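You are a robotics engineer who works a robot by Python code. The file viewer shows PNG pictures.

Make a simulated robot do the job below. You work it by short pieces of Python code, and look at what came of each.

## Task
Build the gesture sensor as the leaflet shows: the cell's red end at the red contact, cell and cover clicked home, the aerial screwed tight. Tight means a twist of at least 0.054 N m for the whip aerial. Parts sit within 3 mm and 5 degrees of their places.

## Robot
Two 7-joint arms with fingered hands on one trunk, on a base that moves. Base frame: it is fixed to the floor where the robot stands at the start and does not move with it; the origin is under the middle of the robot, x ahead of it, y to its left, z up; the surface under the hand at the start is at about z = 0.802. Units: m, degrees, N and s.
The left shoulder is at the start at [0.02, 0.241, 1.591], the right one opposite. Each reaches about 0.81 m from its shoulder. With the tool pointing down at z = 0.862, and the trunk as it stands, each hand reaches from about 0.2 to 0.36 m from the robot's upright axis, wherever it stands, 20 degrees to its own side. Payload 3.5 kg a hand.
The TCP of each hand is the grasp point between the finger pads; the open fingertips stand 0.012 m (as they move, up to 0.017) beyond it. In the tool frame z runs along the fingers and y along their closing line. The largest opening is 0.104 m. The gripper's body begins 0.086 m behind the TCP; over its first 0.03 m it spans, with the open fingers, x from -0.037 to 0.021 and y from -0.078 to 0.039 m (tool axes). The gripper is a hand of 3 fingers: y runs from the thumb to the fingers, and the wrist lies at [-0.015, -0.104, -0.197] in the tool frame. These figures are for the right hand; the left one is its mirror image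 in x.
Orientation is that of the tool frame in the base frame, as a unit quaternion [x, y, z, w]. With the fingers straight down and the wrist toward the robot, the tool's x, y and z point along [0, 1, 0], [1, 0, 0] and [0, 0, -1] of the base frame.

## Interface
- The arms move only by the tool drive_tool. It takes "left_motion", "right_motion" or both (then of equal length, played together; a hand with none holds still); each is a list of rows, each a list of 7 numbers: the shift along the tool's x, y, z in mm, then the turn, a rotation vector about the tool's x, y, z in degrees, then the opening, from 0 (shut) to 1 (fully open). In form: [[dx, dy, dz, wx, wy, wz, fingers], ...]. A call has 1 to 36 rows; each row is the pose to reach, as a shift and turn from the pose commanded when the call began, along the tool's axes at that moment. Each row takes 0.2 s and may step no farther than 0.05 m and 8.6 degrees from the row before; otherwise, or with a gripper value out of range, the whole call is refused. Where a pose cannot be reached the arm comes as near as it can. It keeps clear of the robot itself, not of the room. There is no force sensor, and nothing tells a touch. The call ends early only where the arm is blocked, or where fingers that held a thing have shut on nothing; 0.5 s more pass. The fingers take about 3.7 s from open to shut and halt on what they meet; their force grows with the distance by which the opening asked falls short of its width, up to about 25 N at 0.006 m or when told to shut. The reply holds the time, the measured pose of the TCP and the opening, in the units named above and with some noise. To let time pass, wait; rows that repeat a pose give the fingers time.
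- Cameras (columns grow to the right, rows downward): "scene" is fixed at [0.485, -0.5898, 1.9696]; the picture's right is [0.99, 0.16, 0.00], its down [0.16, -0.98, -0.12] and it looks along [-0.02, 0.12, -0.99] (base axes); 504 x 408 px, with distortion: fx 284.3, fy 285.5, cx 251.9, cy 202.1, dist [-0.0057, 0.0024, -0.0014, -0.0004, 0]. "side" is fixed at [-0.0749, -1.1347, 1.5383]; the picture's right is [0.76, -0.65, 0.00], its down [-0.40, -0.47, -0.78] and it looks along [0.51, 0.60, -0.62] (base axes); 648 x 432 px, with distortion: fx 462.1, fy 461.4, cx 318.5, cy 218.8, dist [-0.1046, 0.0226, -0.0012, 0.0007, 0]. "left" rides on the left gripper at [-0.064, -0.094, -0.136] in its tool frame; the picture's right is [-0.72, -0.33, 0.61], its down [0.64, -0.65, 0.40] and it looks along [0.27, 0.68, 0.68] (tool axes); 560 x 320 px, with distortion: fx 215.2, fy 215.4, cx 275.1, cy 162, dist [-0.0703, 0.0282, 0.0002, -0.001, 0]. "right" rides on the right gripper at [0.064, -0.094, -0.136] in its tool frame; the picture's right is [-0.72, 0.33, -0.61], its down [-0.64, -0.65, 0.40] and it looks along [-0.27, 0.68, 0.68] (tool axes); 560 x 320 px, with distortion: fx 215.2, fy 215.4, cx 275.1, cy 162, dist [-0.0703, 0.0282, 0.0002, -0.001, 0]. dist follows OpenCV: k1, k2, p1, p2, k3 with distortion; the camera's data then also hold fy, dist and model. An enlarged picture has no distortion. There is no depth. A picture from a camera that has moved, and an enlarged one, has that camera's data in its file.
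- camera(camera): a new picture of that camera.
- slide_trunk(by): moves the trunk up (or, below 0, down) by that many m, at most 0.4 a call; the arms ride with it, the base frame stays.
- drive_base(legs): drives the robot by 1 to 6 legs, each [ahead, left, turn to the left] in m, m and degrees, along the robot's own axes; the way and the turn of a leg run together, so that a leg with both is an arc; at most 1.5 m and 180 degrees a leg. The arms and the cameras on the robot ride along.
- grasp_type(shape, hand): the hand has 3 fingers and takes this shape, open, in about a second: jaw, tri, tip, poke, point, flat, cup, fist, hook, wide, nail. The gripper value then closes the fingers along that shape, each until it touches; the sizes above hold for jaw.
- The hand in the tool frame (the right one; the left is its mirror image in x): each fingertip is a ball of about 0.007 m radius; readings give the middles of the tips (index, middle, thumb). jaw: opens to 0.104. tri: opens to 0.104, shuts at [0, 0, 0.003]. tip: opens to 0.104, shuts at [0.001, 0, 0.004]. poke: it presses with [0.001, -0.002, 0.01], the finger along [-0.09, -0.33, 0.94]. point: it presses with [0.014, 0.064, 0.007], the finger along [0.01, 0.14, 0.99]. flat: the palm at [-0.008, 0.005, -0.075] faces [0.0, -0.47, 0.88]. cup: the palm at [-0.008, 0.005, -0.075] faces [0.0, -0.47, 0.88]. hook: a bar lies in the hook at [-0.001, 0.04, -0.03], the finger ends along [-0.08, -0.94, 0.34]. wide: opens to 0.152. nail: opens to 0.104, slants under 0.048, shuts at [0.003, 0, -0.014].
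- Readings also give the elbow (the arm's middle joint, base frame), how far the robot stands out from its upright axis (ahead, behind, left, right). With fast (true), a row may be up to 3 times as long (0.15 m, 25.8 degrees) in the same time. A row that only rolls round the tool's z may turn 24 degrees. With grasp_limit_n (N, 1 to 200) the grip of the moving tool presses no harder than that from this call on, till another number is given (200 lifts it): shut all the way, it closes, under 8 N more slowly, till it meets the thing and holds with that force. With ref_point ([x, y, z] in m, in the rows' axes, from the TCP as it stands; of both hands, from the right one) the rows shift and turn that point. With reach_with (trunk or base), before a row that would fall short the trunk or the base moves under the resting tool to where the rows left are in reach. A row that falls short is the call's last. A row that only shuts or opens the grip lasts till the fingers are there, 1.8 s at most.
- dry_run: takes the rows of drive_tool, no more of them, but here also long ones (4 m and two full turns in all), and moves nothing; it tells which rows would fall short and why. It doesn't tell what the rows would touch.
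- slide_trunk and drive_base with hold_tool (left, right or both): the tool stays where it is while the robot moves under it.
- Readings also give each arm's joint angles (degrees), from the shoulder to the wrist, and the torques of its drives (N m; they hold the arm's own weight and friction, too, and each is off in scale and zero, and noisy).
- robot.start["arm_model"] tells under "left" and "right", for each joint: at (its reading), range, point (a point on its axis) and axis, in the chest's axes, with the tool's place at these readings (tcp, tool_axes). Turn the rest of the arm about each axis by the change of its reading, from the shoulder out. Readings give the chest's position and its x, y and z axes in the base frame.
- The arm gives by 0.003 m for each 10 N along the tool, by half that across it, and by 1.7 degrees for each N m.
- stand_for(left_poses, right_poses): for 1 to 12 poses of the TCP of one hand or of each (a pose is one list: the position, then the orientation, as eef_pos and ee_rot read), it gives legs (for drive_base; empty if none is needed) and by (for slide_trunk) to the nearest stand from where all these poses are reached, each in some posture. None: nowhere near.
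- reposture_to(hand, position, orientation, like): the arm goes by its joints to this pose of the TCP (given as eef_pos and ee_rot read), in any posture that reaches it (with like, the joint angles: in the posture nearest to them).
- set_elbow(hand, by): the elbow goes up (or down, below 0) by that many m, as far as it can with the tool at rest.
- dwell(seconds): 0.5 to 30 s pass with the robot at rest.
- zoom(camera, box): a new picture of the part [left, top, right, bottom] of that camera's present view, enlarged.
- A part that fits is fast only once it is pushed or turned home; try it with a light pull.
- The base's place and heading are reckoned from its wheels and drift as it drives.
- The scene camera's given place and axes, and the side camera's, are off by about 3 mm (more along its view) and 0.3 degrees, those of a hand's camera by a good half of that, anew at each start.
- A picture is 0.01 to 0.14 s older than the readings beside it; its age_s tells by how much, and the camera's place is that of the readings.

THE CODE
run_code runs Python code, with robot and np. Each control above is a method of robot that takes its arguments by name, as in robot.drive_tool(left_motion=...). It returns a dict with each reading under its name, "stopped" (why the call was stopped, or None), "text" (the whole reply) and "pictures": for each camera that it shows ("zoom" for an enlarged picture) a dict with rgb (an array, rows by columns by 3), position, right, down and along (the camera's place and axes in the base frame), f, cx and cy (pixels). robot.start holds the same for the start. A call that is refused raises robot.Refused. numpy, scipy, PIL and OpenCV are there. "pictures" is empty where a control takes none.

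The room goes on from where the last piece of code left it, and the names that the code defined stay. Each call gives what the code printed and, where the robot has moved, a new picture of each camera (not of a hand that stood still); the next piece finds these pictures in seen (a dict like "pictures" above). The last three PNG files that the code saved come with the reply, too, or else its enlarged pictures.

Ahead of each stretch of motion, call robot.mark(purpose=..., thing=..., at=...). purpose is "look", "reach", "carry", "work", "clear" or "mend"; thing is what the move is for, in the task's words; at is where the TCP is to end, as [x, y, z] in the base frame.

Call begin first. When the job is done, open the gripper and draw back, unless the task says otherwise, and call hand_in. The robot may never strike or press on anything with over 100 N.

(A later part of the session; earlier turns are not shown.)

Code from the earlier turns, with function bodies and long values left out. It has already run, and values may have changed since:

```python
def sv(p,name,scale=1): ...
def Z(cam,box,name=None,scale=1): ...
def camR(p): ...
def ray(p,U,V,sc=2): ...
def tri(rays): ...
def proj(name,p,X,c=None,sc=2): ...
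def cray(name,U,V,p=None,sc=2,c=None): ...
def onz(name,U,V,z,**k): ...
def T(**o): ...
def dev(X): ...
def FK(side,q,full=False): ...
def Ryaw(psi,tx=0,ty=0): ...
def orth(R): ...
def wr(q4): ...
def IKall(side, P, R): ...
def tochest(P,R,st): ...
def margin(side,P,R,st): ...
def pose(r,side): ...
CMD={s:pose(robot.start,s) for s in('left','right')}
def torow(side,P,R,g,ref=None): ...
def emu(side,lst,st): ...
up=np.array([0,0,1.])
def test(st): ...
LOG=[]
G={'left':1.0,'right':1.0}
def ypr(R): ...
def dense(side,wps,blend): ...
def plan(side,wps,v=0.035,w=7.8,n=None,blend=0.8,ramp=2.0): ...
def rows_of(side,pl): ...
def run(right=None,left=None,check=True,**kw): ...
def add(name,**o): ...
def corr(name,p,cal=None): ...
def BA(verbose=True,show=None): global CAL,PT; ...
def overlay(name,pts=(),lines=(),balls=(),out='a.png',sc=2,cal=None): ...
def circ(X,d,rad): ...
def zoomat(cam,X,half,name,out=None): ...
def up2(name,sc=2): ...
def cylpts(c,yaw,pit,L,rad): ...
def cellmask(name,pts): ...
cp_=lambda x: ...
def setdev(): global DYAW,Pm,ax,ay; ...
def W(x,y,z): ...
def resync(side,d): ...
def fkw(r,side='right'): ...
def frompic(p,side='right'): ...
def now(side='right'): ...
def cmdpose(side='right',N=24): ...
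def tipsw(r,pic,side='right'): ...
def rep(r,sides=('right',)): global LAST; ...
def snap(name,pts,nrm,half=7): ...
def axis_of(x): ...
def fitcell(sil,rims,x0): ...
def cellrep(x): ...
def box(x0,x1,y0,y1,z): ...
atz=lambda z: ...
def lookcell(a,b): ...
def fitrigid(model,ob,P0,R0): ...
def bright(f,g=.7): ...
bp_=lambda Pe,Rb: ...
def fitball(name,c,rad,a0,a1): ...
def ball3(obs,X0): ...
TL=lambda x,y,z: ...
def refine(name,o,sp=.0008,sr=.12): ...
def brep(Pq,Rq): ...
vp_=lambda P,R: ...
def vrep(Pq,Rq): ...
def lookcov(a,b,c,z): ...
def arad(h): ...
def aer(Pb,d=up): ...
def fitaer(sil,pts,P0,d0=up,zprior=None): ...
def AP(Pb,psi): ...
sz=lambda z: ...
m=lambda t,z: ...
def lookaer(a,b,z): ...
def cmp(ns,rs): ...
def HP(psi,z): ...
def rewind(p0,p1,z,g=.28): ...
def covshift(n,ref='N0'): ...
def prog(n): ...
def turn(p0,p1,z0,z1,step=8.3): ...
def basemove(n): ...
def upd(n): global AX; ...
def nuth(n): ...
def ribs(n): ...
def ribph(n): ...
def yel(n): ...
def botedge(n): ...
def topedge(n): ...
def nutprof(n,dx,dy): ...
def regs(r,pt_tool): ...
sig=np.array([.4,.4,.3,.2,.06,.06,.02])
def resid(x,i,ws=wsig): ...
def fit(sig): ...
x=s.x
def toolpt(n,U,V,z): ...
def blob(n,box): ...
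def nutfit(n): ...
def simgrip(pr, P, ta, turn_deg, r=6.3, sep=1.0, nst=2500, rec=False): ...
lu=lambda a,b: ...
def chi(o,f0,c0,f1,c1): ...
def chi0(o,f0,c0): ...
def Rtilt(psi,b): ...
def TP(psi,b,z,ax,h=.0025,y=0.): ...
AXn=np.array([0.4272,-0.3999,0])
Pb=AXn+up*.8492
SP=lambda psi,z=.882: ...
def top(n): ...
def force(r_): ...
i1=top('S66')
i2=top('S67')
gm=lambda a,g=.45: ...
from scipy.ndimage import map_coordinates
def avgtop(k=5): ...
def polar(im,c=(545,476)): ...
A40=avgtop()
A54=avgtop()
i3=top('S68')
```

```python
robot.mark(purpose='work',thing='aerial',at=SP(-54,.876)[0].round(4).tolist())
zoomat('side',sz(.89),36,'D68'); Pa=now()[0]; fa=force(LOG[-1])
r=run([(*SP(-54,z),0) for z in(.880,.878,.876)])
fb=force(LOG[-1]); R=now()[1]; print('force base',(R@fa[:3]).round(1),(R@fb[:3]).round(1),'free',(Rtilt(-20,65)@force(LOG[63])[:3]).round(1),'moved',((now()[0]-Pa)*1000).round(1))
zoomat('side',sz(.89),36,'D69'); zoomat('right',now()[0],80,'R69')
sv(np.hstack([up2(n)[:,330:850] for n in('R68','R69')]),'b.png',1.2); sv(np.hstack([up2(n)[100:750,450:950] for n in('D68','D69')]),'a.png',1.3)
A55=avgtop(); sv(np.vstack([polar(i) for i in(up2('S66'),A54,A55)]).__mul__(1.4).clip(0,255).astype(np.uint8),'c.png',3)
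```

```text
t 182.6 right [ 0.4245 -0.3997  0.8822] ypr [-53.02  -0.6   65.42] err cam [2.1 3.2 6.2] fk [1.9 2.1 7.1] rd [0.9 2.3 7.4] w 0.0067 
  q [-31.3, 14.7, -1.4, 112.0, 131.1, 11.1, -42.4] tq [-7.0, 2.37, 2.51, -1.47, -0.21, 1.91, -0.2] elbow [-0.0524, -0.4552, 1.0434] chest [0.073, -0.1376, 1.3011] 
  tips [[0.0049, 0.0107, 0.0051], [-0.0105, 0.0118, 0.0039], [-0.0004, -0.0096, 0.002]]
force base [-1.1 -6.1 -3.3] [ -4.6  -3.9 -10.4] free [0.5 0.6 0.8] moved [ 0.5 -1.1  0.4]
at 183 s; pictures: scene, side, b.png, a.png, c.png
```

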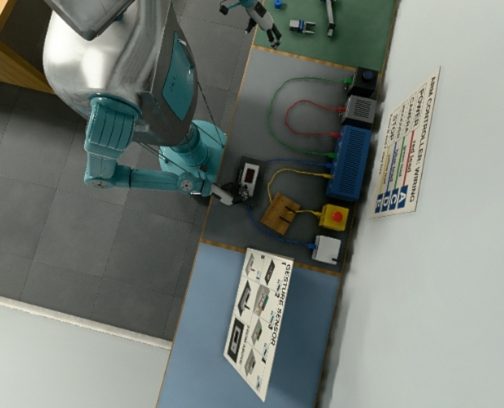

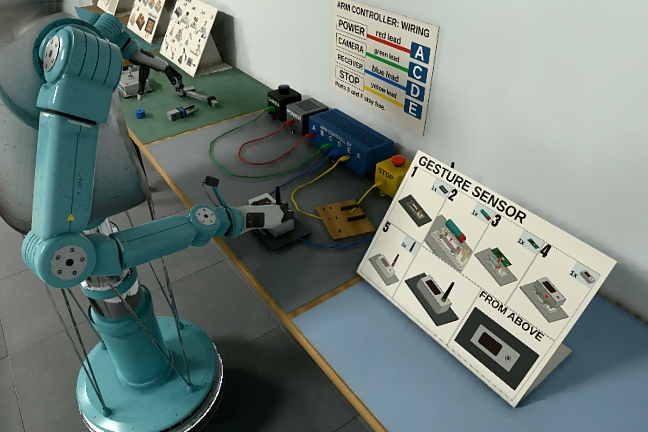

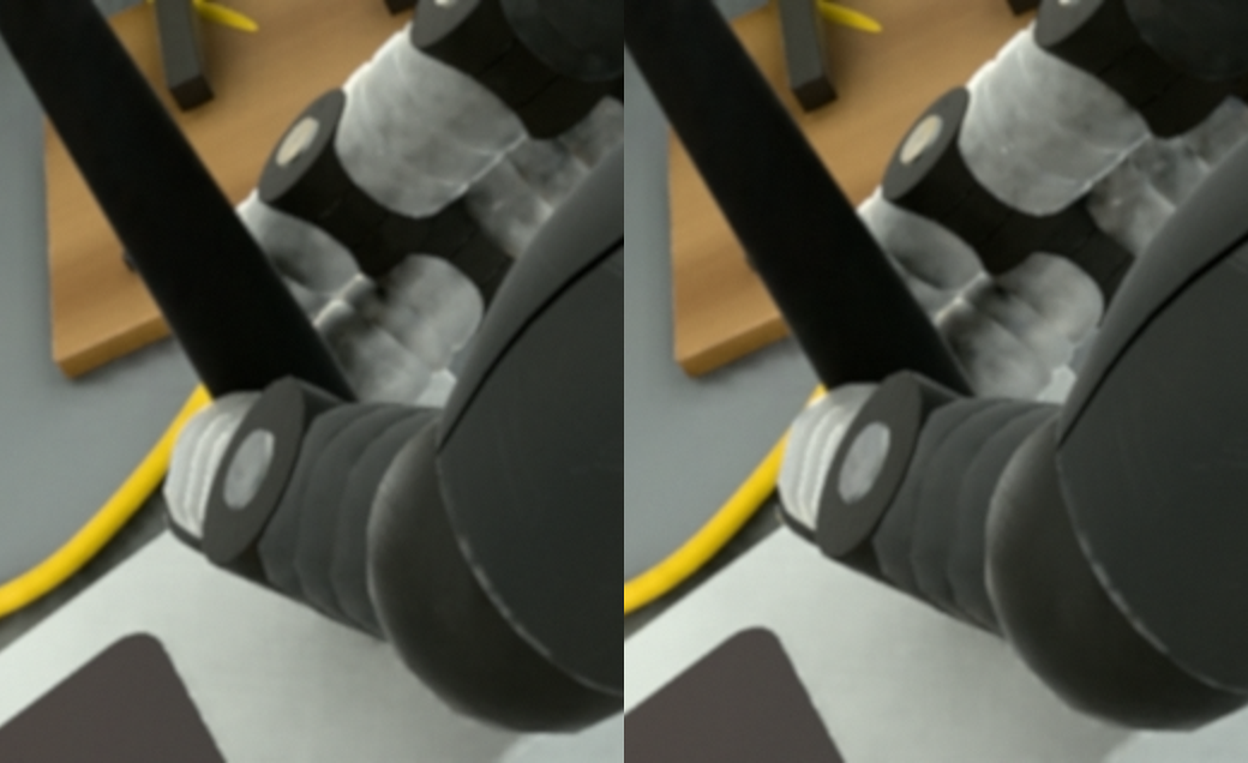

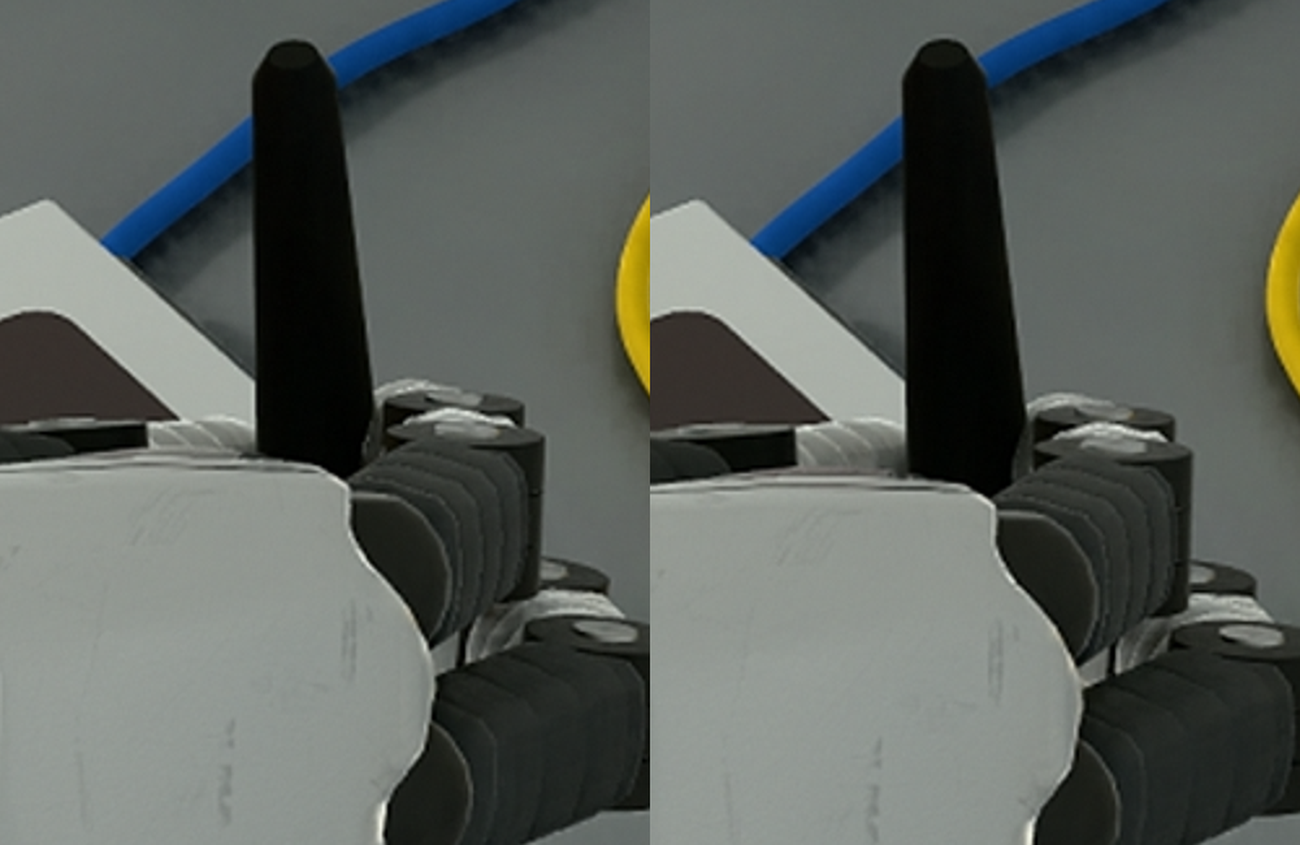

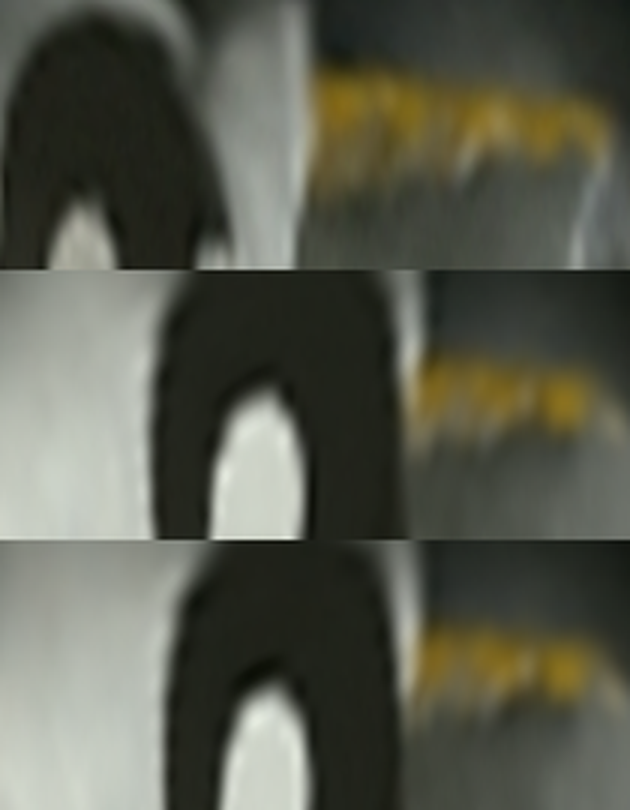

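```python
r=run([(*SP(-54,z),0) for z in(.874,.872,.870)])
fc=force(LOG[-1]); R=now()[1]; print('force base',(R@fb[:3]).round(1),(R@fc[:3]).round(1),'moved',((now()[0]-Pa)*1000).round(1))
zoomat('side',sz(.89),36,'D70'); zoomat('right',now()[0],80,'R70')
sv(np.hstack([up2(n)[:,330:850] for n in('R69','R70')]),'b.png',1.2); sv(np.hstack([up2(n)[330:750,520:950] for n in('D68','D69','D70')]),'a.png',1.3)
A56=avgtop(); sv(np.hstack([(255*(i[200:760,230:830]/255.)**.8).astype(np.uint8) for i in(A54,A55,A56)]),'c.png',.9)
```

```text
t 183.7 right [ 0.4211 -0.4022  0.8764] ypr [-53.36  -0.6   65.49] err cam [-1.3  0.7  6.4] fk [-0.9 -0.9  7. ] rd [ 0.9 -1.   7.1] w 0.0067 
  q [-31.4, 13.2, -0.4, 111.0, 129.9, 9.7, -42.1] tq [-4.73, 1.82, -0.27, -0.79, -0.1, 1.06, -0.25] elbow [-0.0495, -0.4464, 1.0431] chest [0.072, -0.1386, 1.2998] 
  tips [[0.0061, 0.0111, 0.0052], [-0.0099, 0.0107, 0.0032], [0.0038, -0.0106, 0.0021]]
force base [ -4.6  -3.9 -10.4] [  2.2   1.1 -12.2] moved [-2.9 -3.6 -5.4]
at 184 s; pictures: scene, right, side, b.png, a.png, c.png
```

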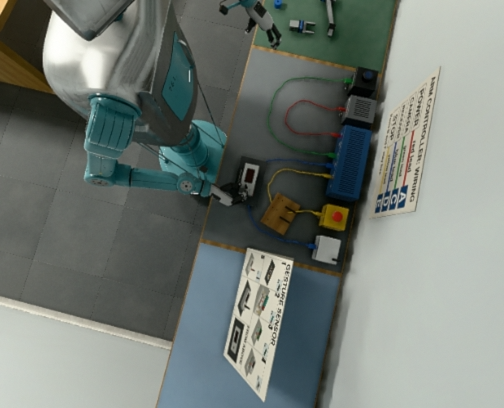

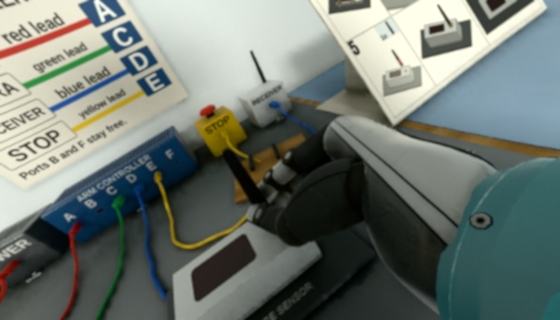

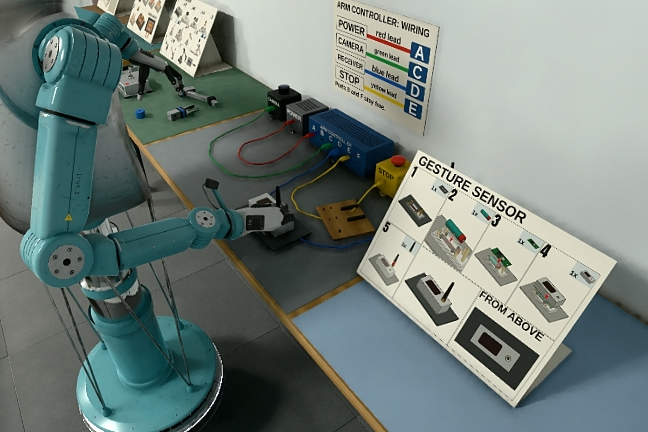

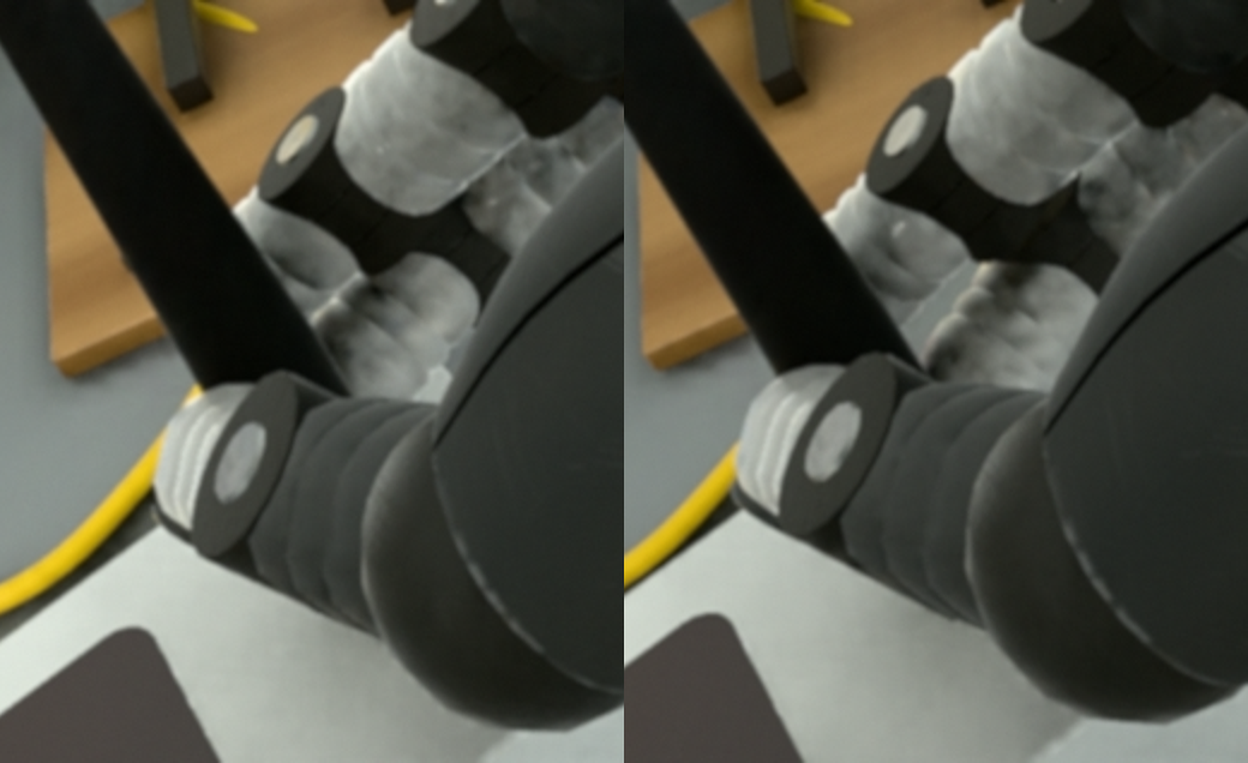

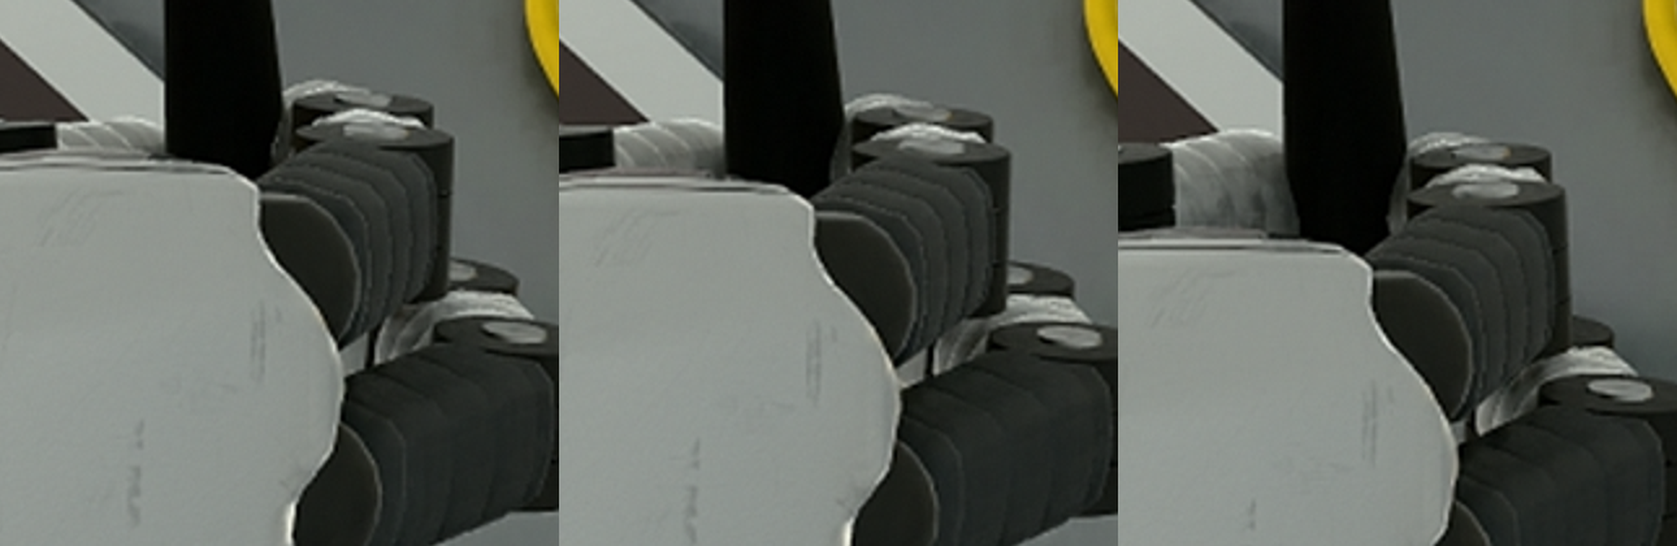

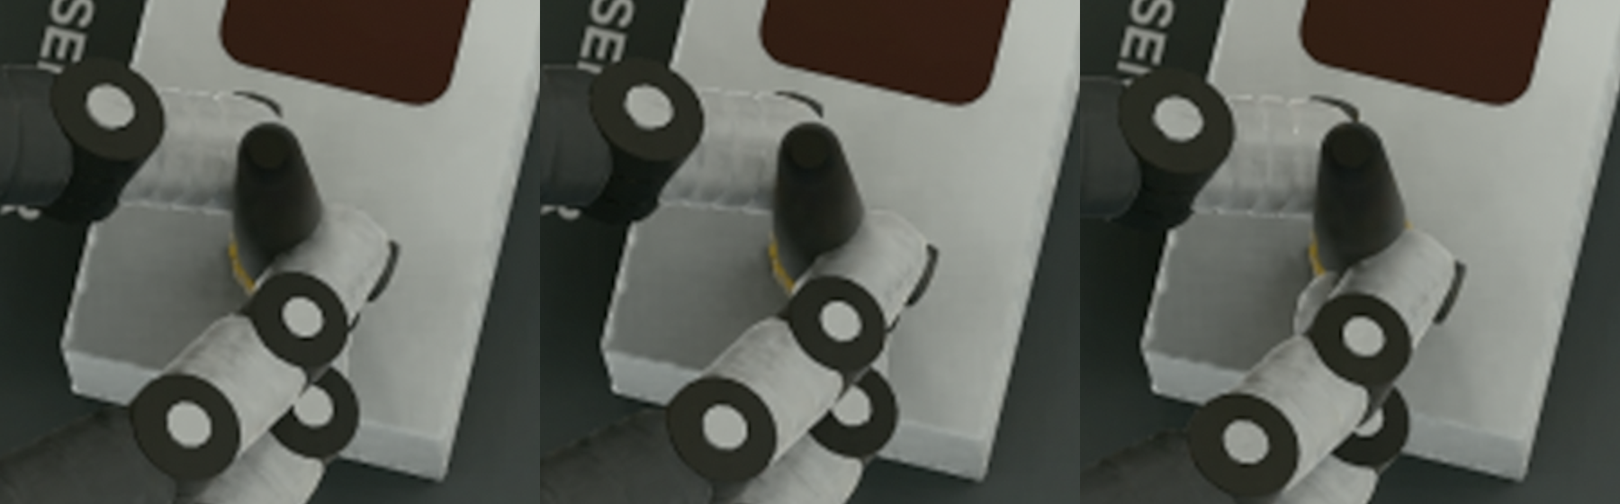

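```python
robot.mark(purpose='clear',thing='aerial',at=[0.36,-0.45,1.0])
r=run([(*SP(-54,.874),0),(*SP(-54,.877),.35),(*SP(-54,.878),.35),(*SP(-54,.878),.36)])
Y,JW=regs(LOG[-1],np.array([-.002,0,.003])); R=now()[1]; print('model free',(R@force(LOG[-1])[:3]).round(1))
for k in(-4,-3,-2):
    Yk,_=regs(LOG[k],np.array([-.002,0,.003]))
    d=np.array(LOG[k]['right_joint torques'])-np.array(LOG[-1]['right_joint torques'])-(Yk-Y)@x[:28]
    sg=np.sqrt(2*sig**2+(.08*d)**2); S=np.diag(np.array([30,30,30,.08,.08,.08])**2); K=S@JW.T@np.linalg.inv(np.diag(sg**2)+JW@S@JW.T); w_=K@d
    print(d.round(2),'F base',(R@w_[:3]).round(1),'tool',w_.round(2),'sd',np.sqrt(np.diag(R@(S-K@JW@S)[:3,:3]@R.T)).round(1),'res',(d-JW@w_).round(2))
A57=avgtop(); sv(np.vstack([polar(i) for i in(up2('S65'),A54,A57)]).__mul__(1.3).clip(0,255).astype(np.uint8),'c.png',3)
zoomat('right',now()[0],80,'R71','b.png'); zoomat('side',sz(.89),36,'D71','a.png');
```

```text
t 185.8 right [ 0.4216 -0.4034  0.8768] ypr [-53.99   0.05  64.84] err cam [-0.8 -0.5 -1.2] fk [0.5 0.1 0.2] rd [-0.9  1.3  0.7] w 0.0387 
  q [-31.5, 14.7, -1.6, 111.9, 131.0, 12.0, -42.1] tq [-0.99, 2.21, 1.54, 3.23, -0.31, -0.47, -0.05] elbow [-0.0515, -0.455, 1.0423] chest [0.0738, -0.1383, 1.3002] 
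  tips [[0.006, 0.0258, 0.0042], [-0.0115, 0.026, 0.0039], [-0.0003, -0.0273, 0.0037]]
model free [0.5 1.  0.2]
[-1.97  1.6   3.49 -2.06  0.12  1.91  0.04] F base [-3.6 -8.3 -1.3] tool [-4.45  4.58 -6.47  0.01  0.05  0.1 ] sd [2.  0.8 1.1] res [ 0.01  0.49 -0.13  0.08  0.15  0.08 -0.  ]
[-6.07  0.13  0.95 -4.72  0.09  2.39 -0.15] F base [-9.4 -6.  -6. ] tool [-10.18  -0.69  -7.54  -0.02   0.07   0.15] sd [2.5 0.8 1.4] res [-0.07 -0.39 -0.58  0.26  0.01  0.4   0.02]
[-3.72 -0.26 -1.74 -4.03  0.19  1.53 -0.2 ] F base [-1.4 -0.7 -9.3] tool [-9.05 -0.25  2.57 -0.04  0.05  0.14] sd [2.2 0.7 1.3] res [-0.04 -0.01 -1.05  0.62  0.04  0.34  0.02]
at 186 s; pictures: scene, right, side, c.png, b.png, a.png
```

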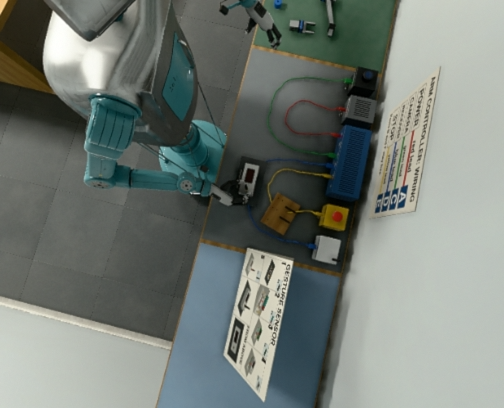

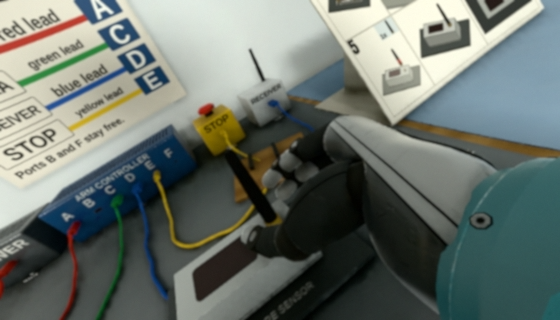

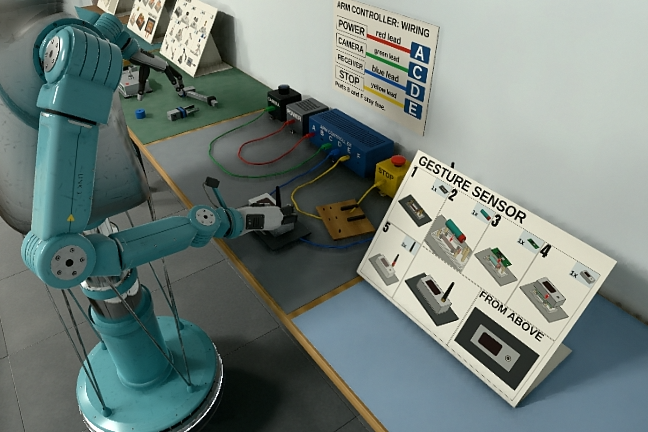

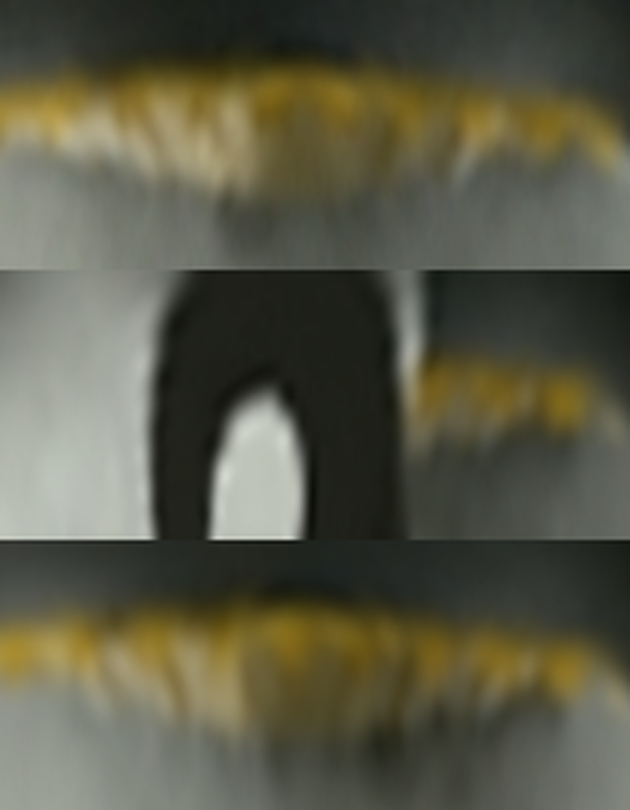

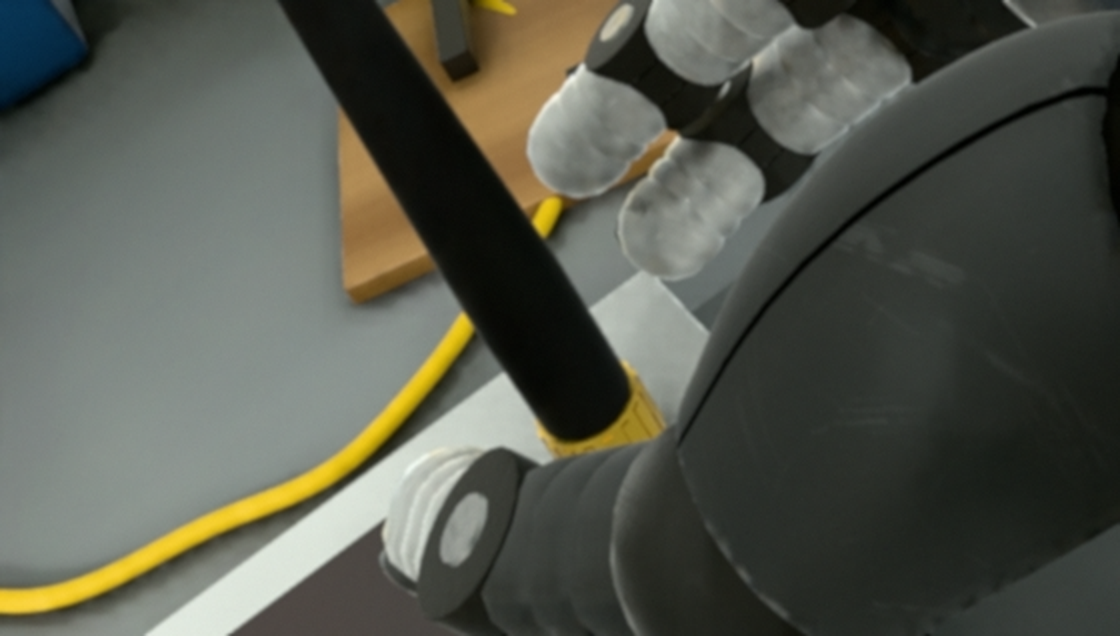

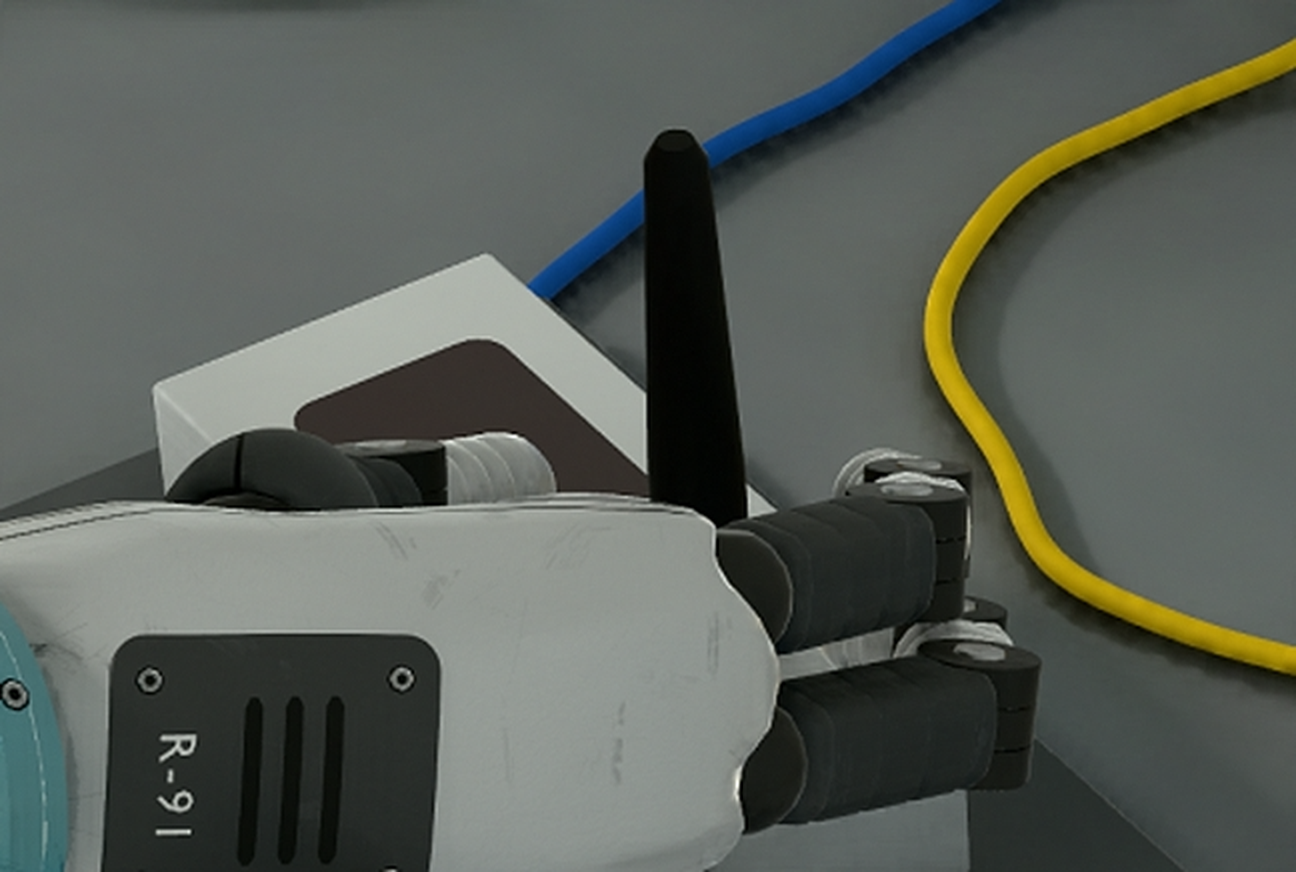

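```python
CMD['left']=cmdpose('left')[:2]; print(CMD['left'][0],ypr(CMD['left'][1]),G['left'])
def LP(hd,b,z,ax,h=.003,y=0.):
    # left hand, fingers heading hd, leaned by b, index on top
    psi=hd+90; R0=Ryaw(psi); return ax+up*z+R0[:,0]*h-R0[:,1]*y,Rtilt(psi,-b)
print(LP(-80,65,.916,AXn)[1].round(2))
for b in(65,50):
    for hd in(-60,-75,-90):
        pl=[(*LP(hd,b,.935,AXn,h=.06),.3),(*LP(hd,b,.918,AXn),.25),(*LP(hd-12,b,.918,AXn),.1),(*LP(hd-25,b,.918,AXn),.1)]
        pr_=[(*SP(-20,.878),.25),(*SP(-20,.878),.25),(*SP(-32,.878),.1),(*SP(-45,.878),.1)]
        print(b,hd,robot.dry_run(left_motion=rows_of('left',pl),right_motion=rows_of('right',pr_))['text'][:700],'\n')
```

```text
[0.3997 0.1379 1.0001] [-19.9658  -0.0582   0.0213] 1.0
[[-0.07  0.98  0.16]
 [ 0.42  0.17 -0.89]
 [-0.91  0.   -0.42]]
65 -60 left hand would fall short: row 1, 2, 3 (row 1: the arm would meet the robot's body; short by 0.126 m and 21.0 degrees; another posture of the arm reaches the last pose; with reach_with the robot looks for a place from which the rows are in reach)
left fingertips at the last pose, as now bent (base frame): [[0.485, -0.397, 0.922], [0.486, -0.391, 0.906], [0.369, -0.404, 0.917]]
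right fingertips at the last pose, as now bent (base frame): [[0.446, -0.417, 0.882], [0.441, -0.422, 0.866], [0.406, -0.382, 0.877]] 

65 -75 every row is in reach
left fingertips at the last pose, as now bent (base frame): [[0.484, -0.412, 0.922], [0.486, -0.406, 0.906], [0.37, -0.389, 0.917]]
right fingertips at the last pose, as now bent (base frame): [[0.446, -0.417, 0.882], [0.441, -0.422, 0.866], [0.406, -0.382, 0.877]] 

65 -90 every row is in reach
left fingertips at the last pose, as now bent (base frame): [[0.479, -0.427, 0.922], [0.483, -0.421, 0.906], [0.375, -0.374, 0.917]]
right fingertips at the last pose, as now bent (base frame): [[0.446, -0.417, 0.882], [0.441, -0.422, 0.866], [0.406, -0.382, 0.877]] 

50 -60 left hand would fall short: row 1, 2 (row 1: the arm would meet the robot's body; short by 0.163 m and 23.0 degrees; another posture of the arm reaches the last pose; with reach_with the robot looks for a place from which the rows are in reach)
left fingertips at the last pose, as now bent (base frame): [[0.485, -0.398, 0.92], [0.486, -0.388, 0.907], [0.369, -0.404, 0.916]]
right fingertips at the last pose, as now bent (base frame): [[0.446, -0.417, 0.882], [0.441, -0.422, 0.866], [0.406, -0.382, 0.877]] 

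50 -75 every row is in reach
left fingertips at the last pose, as now bent (base frame): [[0.484, -0.413, 0.92], [0.487, -0.403, 0.907], [0.37, -0.388, 0.916]]
right fingertips at the last pose, as now bent (base frame): [[0.446, -0.417, 0.882], [0.441, -0.422, 0.866], [0.406, -0.382, 0.877]] 

50 -90 every row is in reach
left fingertips at the last pose, as now bent (base frame): [[0.479, -0.427, 0.92], [0.484, -0.419, 0.907], [0.375, -0.374, 0.916]]
right fingertips at the last pose, as now bent (base frame): [[0.446, -0.417, 0.882], [0.441, -0.422, 0.866], [0.406, -0.382, 0.877]]
at 186 s; pictures: scene, side
```

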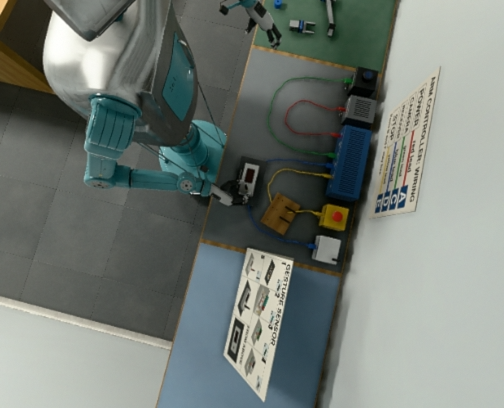

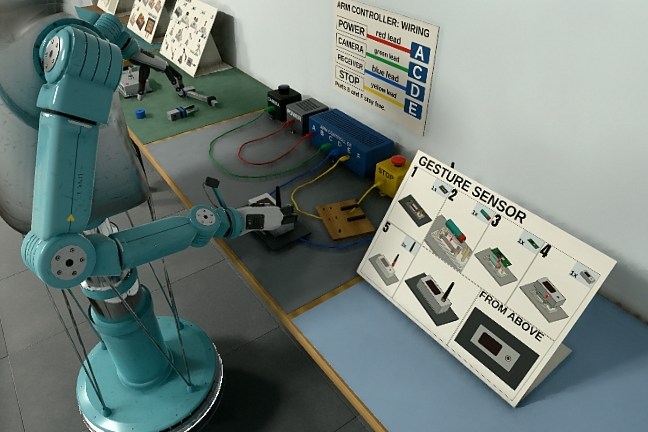

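```python
SP=lambda psi,z=.878: TP(psi,65,z,AXn,h=.0033,y=-.0006)
PL,RL=LP(-82,65,.915,AXn,h=.003)
robot.mark(purpose='reach',thing='aerial',at=PL.round(4).tolist())
pre=LP(-82,65,.922,AXn,h=.09)
pl=plan('left',[(*pre,.32),(PL,RL,.2)],v=.035,ramp=4.0); n=len(pl); print(n)
P0,R0=CMD['right']; P1,R1=SP(-20); e=np.clip((np.arange(1,n+1)-3)/10,0,1); e=e*e*(3-2*e)
pr_=[(P0+(P1-P0)*t,Rtilt(-54+34*t,65),.36-.14*t) for t in e]
print(np.array([np.r_[p[0],p[2]] for p in pl]).round(3))
r=run(right=pr_,left=pl)
i4=top('S72'); sv(gm(up2('S72'),.8),'a.png',1); zoomat('side',sz(.89),50,'D72','b.png')
zoomat('left',now('left')[0],80,'L72'); overlay('L72',lines=aer(Pb),out='c.png')
```

```text
20
[[ 0.4    0.134  0.999  0.994]
 [ 0.4    0.121  0.997  0.975]
 [ 0.401  0.1    0.994  0.943]
 [ 0.402  0.071  0.988  0.899]
 [ 0.403  0.038  0.983  0.848]
 [ 0.404  0.004  0.977  0.797]
 [ 0.405 -0.029  0.971  0.747]
 [ 0.406 -0.063  0.965  0.696]
 [ 0.407 -0.096  0.959  0.646]
 [ 0.409 -0.129  0.954  0.595]
 [ 0.41  -0.163  0.948  0.544]
 [ 0.411 -0.196  0.942  0.494]
 [ 0.412 -0.23   0.936  0.443]
 [ 0.413 -0.263  0.93   0.392]
 [ 0.415 -0.296  0.925  0.342]
 [ 0.418 -0.33   0.921  0.294]
 [ 0.422 -0.359  0.918  0.253]
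 [ 0.424 -0.38   0.916  0.223]
 [ 0.426 -0.393  0.915  0.206]
 [ 0.427 -0.397  0.915  0.2  ]]
t 190.9 right [ 0.4259 -0.4025  0.8775] ypr [-19.97  -0.25  64.97] err cam [-0.7  0.7 -0.5] fk [0.3 0.5 0.2] rd [-1.3 -0.3  0.5] w 0.024 
  q [-22.0, 41.9, -7.7, 98.3, 138.0, -16.9, -34.2] tq [2.27, 7.48, 4.91, 2.33, 0.19, -0.4, -0.01] elbow [0.0205, -0.5769, 1.085] chest [0.0736, -0.1382, 1.3005] 
  tips [[0.0064, 0.0179, 0.0042], [-0.0111, 0.0195, 0.0038], [0.0004, -0.0198, 0.004]]
t 190.9 left [ 0.4265 -0.3965  0.9102] ypr [  7.85  -0.1  -64.79] err cam [-0.3  0.4 -4.8] fk [ 0.  -0.4 -2.2] rd [ 0.   0.3 -2.4] w 0.021 
  q [32.9, -6.8, -85.3, 72.6, -38.4, -39.3, 150.7] tq [8.84, -6.99, 2.74, 4.73, -0.5, 0.24, 0.03] elbow [0.2402, 0.0403, 1.0414] chest [0.0736, -0.1382, 1.3005] 
  tips [[-0.006, 0.0158, 0.0034], [0.0111, 0.0169, 0.0023], [-0.0005, -0.0166, 0.0027]]
at 191 s; pictures: scene, right, left, side, a.png, b.png, c.png
```

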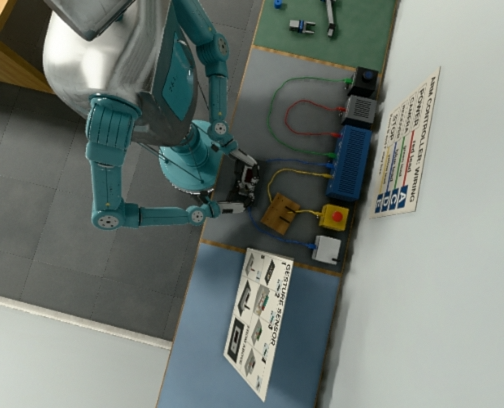

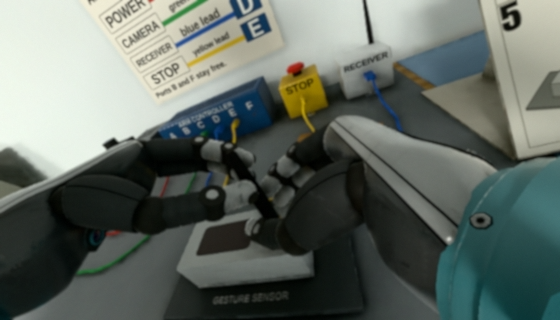

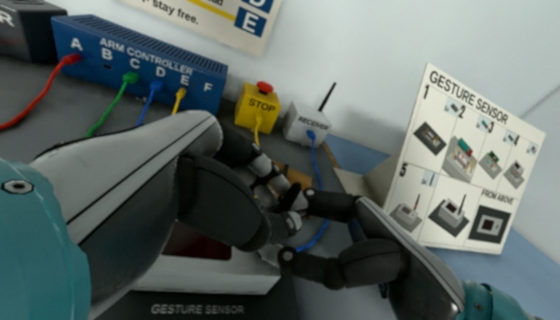

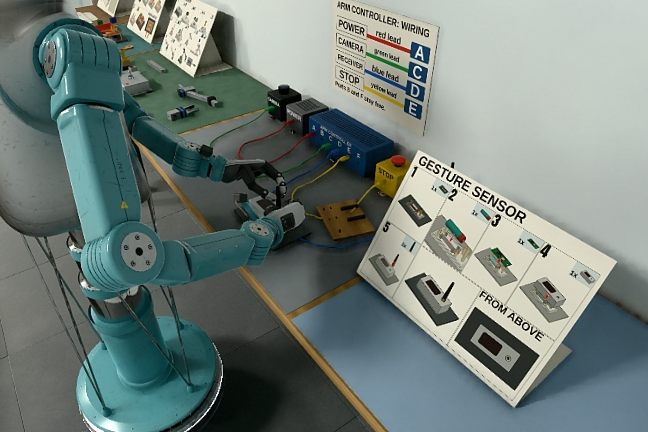

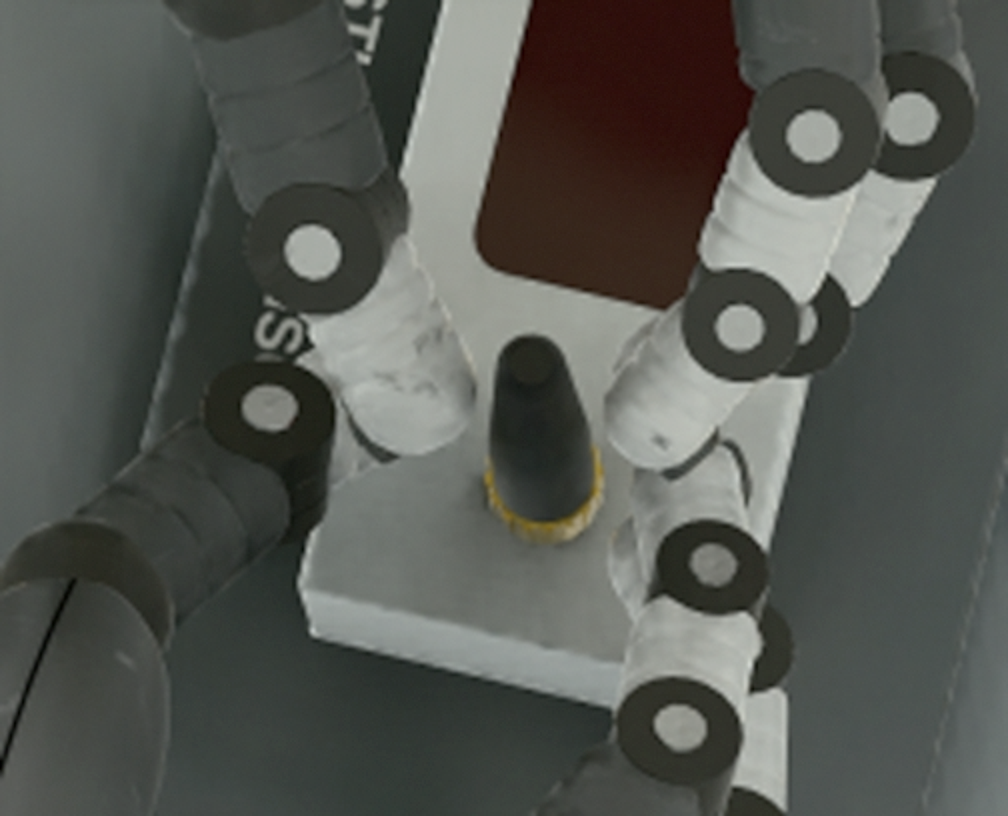

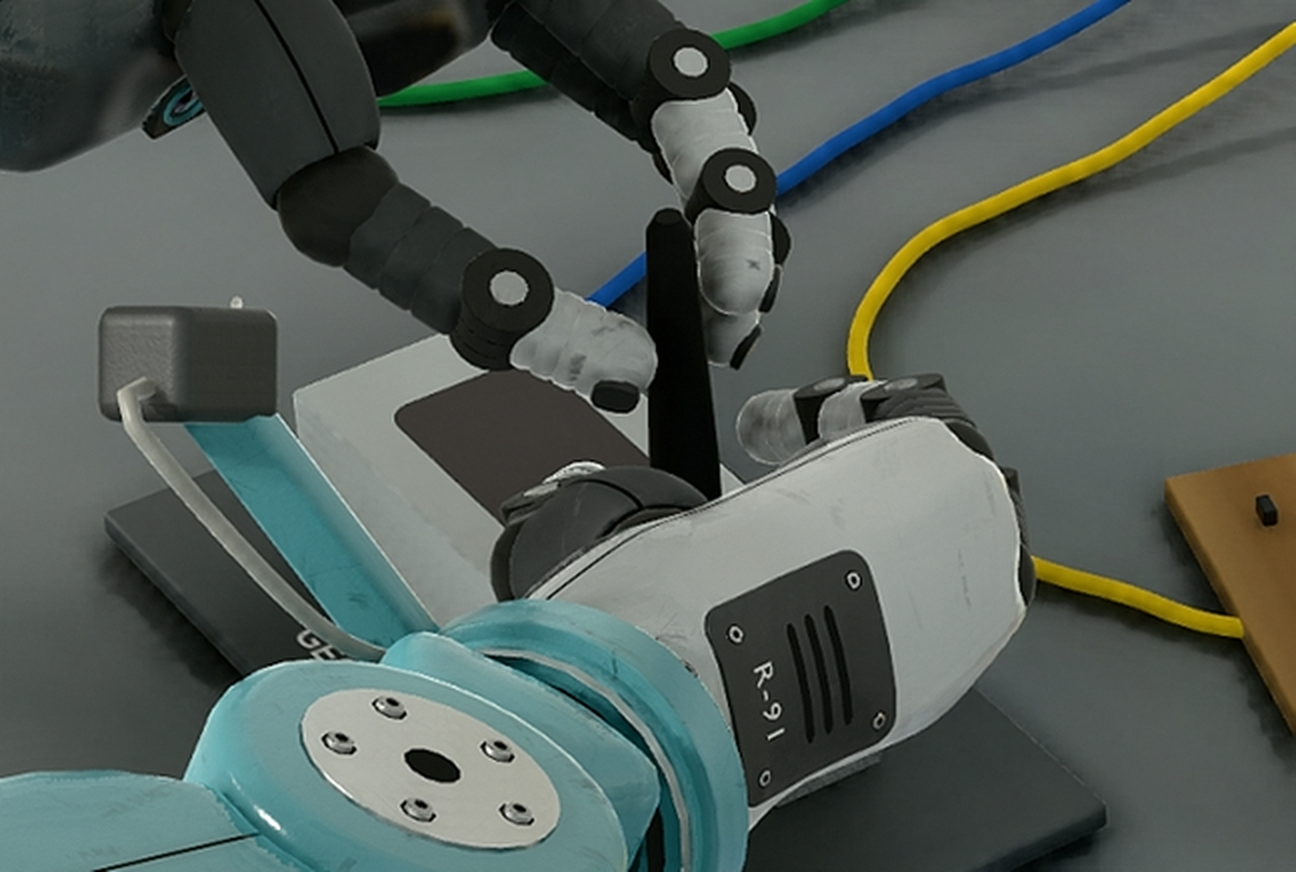

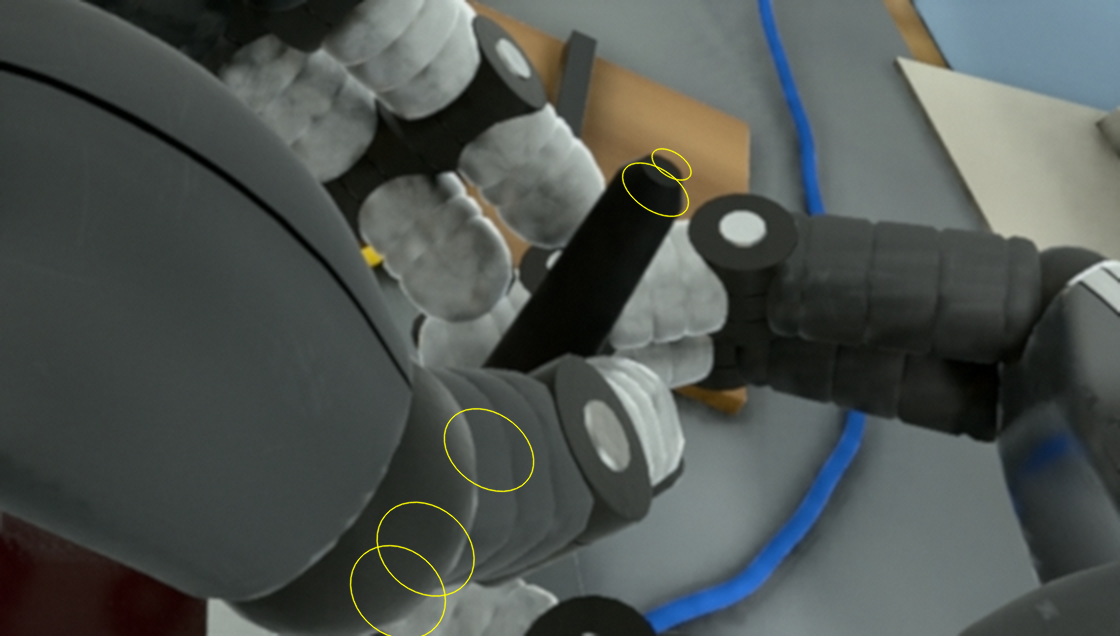

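```python
LQ=lambda hd: LP(hd,65,.9175,AXn,h=.0017)
robot.mark(purpose='work',thing='aerial',at=SP(-48)[0].round(4).tolist())
r=run(right=[(*SP(-20),.19),(*SP(-20),.16),(*SP(-20),0)],left=[(*LQ(-82),.17),(*LQ(-82),.14),(*LQ(-82),0)],grasp_limit_n=200)
A58=avgtop(); sv(gm(A58,.8),'a.png',1); zoomat('side',sz(.89),50,'D73','b.png'); print(force(LOG[-2]),force(LOG[-1]))
zoomat('left',now('left')[0],80,'L73'); zoomat('right',now()[0],80,'R73')
sv(np.vstack([polar(i) for i in(up2('S65'),A57,A58)]).__mul__(1.3).clip(0,255).astype(np.uint8),'c.png',3)
```

```text
t 192.9 right [ 0.4256 -0.4024  0.8776] ypr [-19.93  -0.32  64.96] err cam [-1.   0.8 -0.4] fk [0.  0.4 0.1] rd [-1.6 -0.1  0.5] w 0.0106 
  q [-22.0, 41.9, -7.7, 98.3, 137.9, -16.9, -34.2] tq [1.88, 8.2, 5.07, 2.33, 0.23, -0.3, 0.03] elbow [0.0205, -0.5769, 1.085] chest [0.0733, -0.1383, 1.3005] 
  tips [[0.0043, 0.0091, 0.0038], [-0.0107, 0.0097, 0.0025], [0.0001, -0.0111, 0.0022]]
t 192.9 left [ 0.4258 -0.3981  0.914 ] ypr [  7.82  -0.2  -64.72] err cam [-1.2  0.1 -3.5] fk [-0.9 -0.7 -1.6] rd [-1.1 -0.6 -1. ] w 0.0104 
  q [33.1, -6.9, -85.3, 73.1, -37.6, -39.7, 149.9] tq [9.55, -5.48, 3.62, 4.64, -0.66, -0.24, 0.1] elbow [0.2415, 0.0386, 1.0471] chest [0.0733, -0.1383, 1.3005] 
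  tips [[-0.0074, 0.0099, 0.0029], [0.0106, 0.0098, 0.0021], [0.0, -0.0087, 0.0015]]
[ 1.28 -0.74 -1.45 -0.04  0.14  0.05] [ 1.38 -1.2  -2.97 -0.06  0.13  0.1 ]
at 193 s; pictures: scene, right, left, side, a.png, b.png, c.png
```

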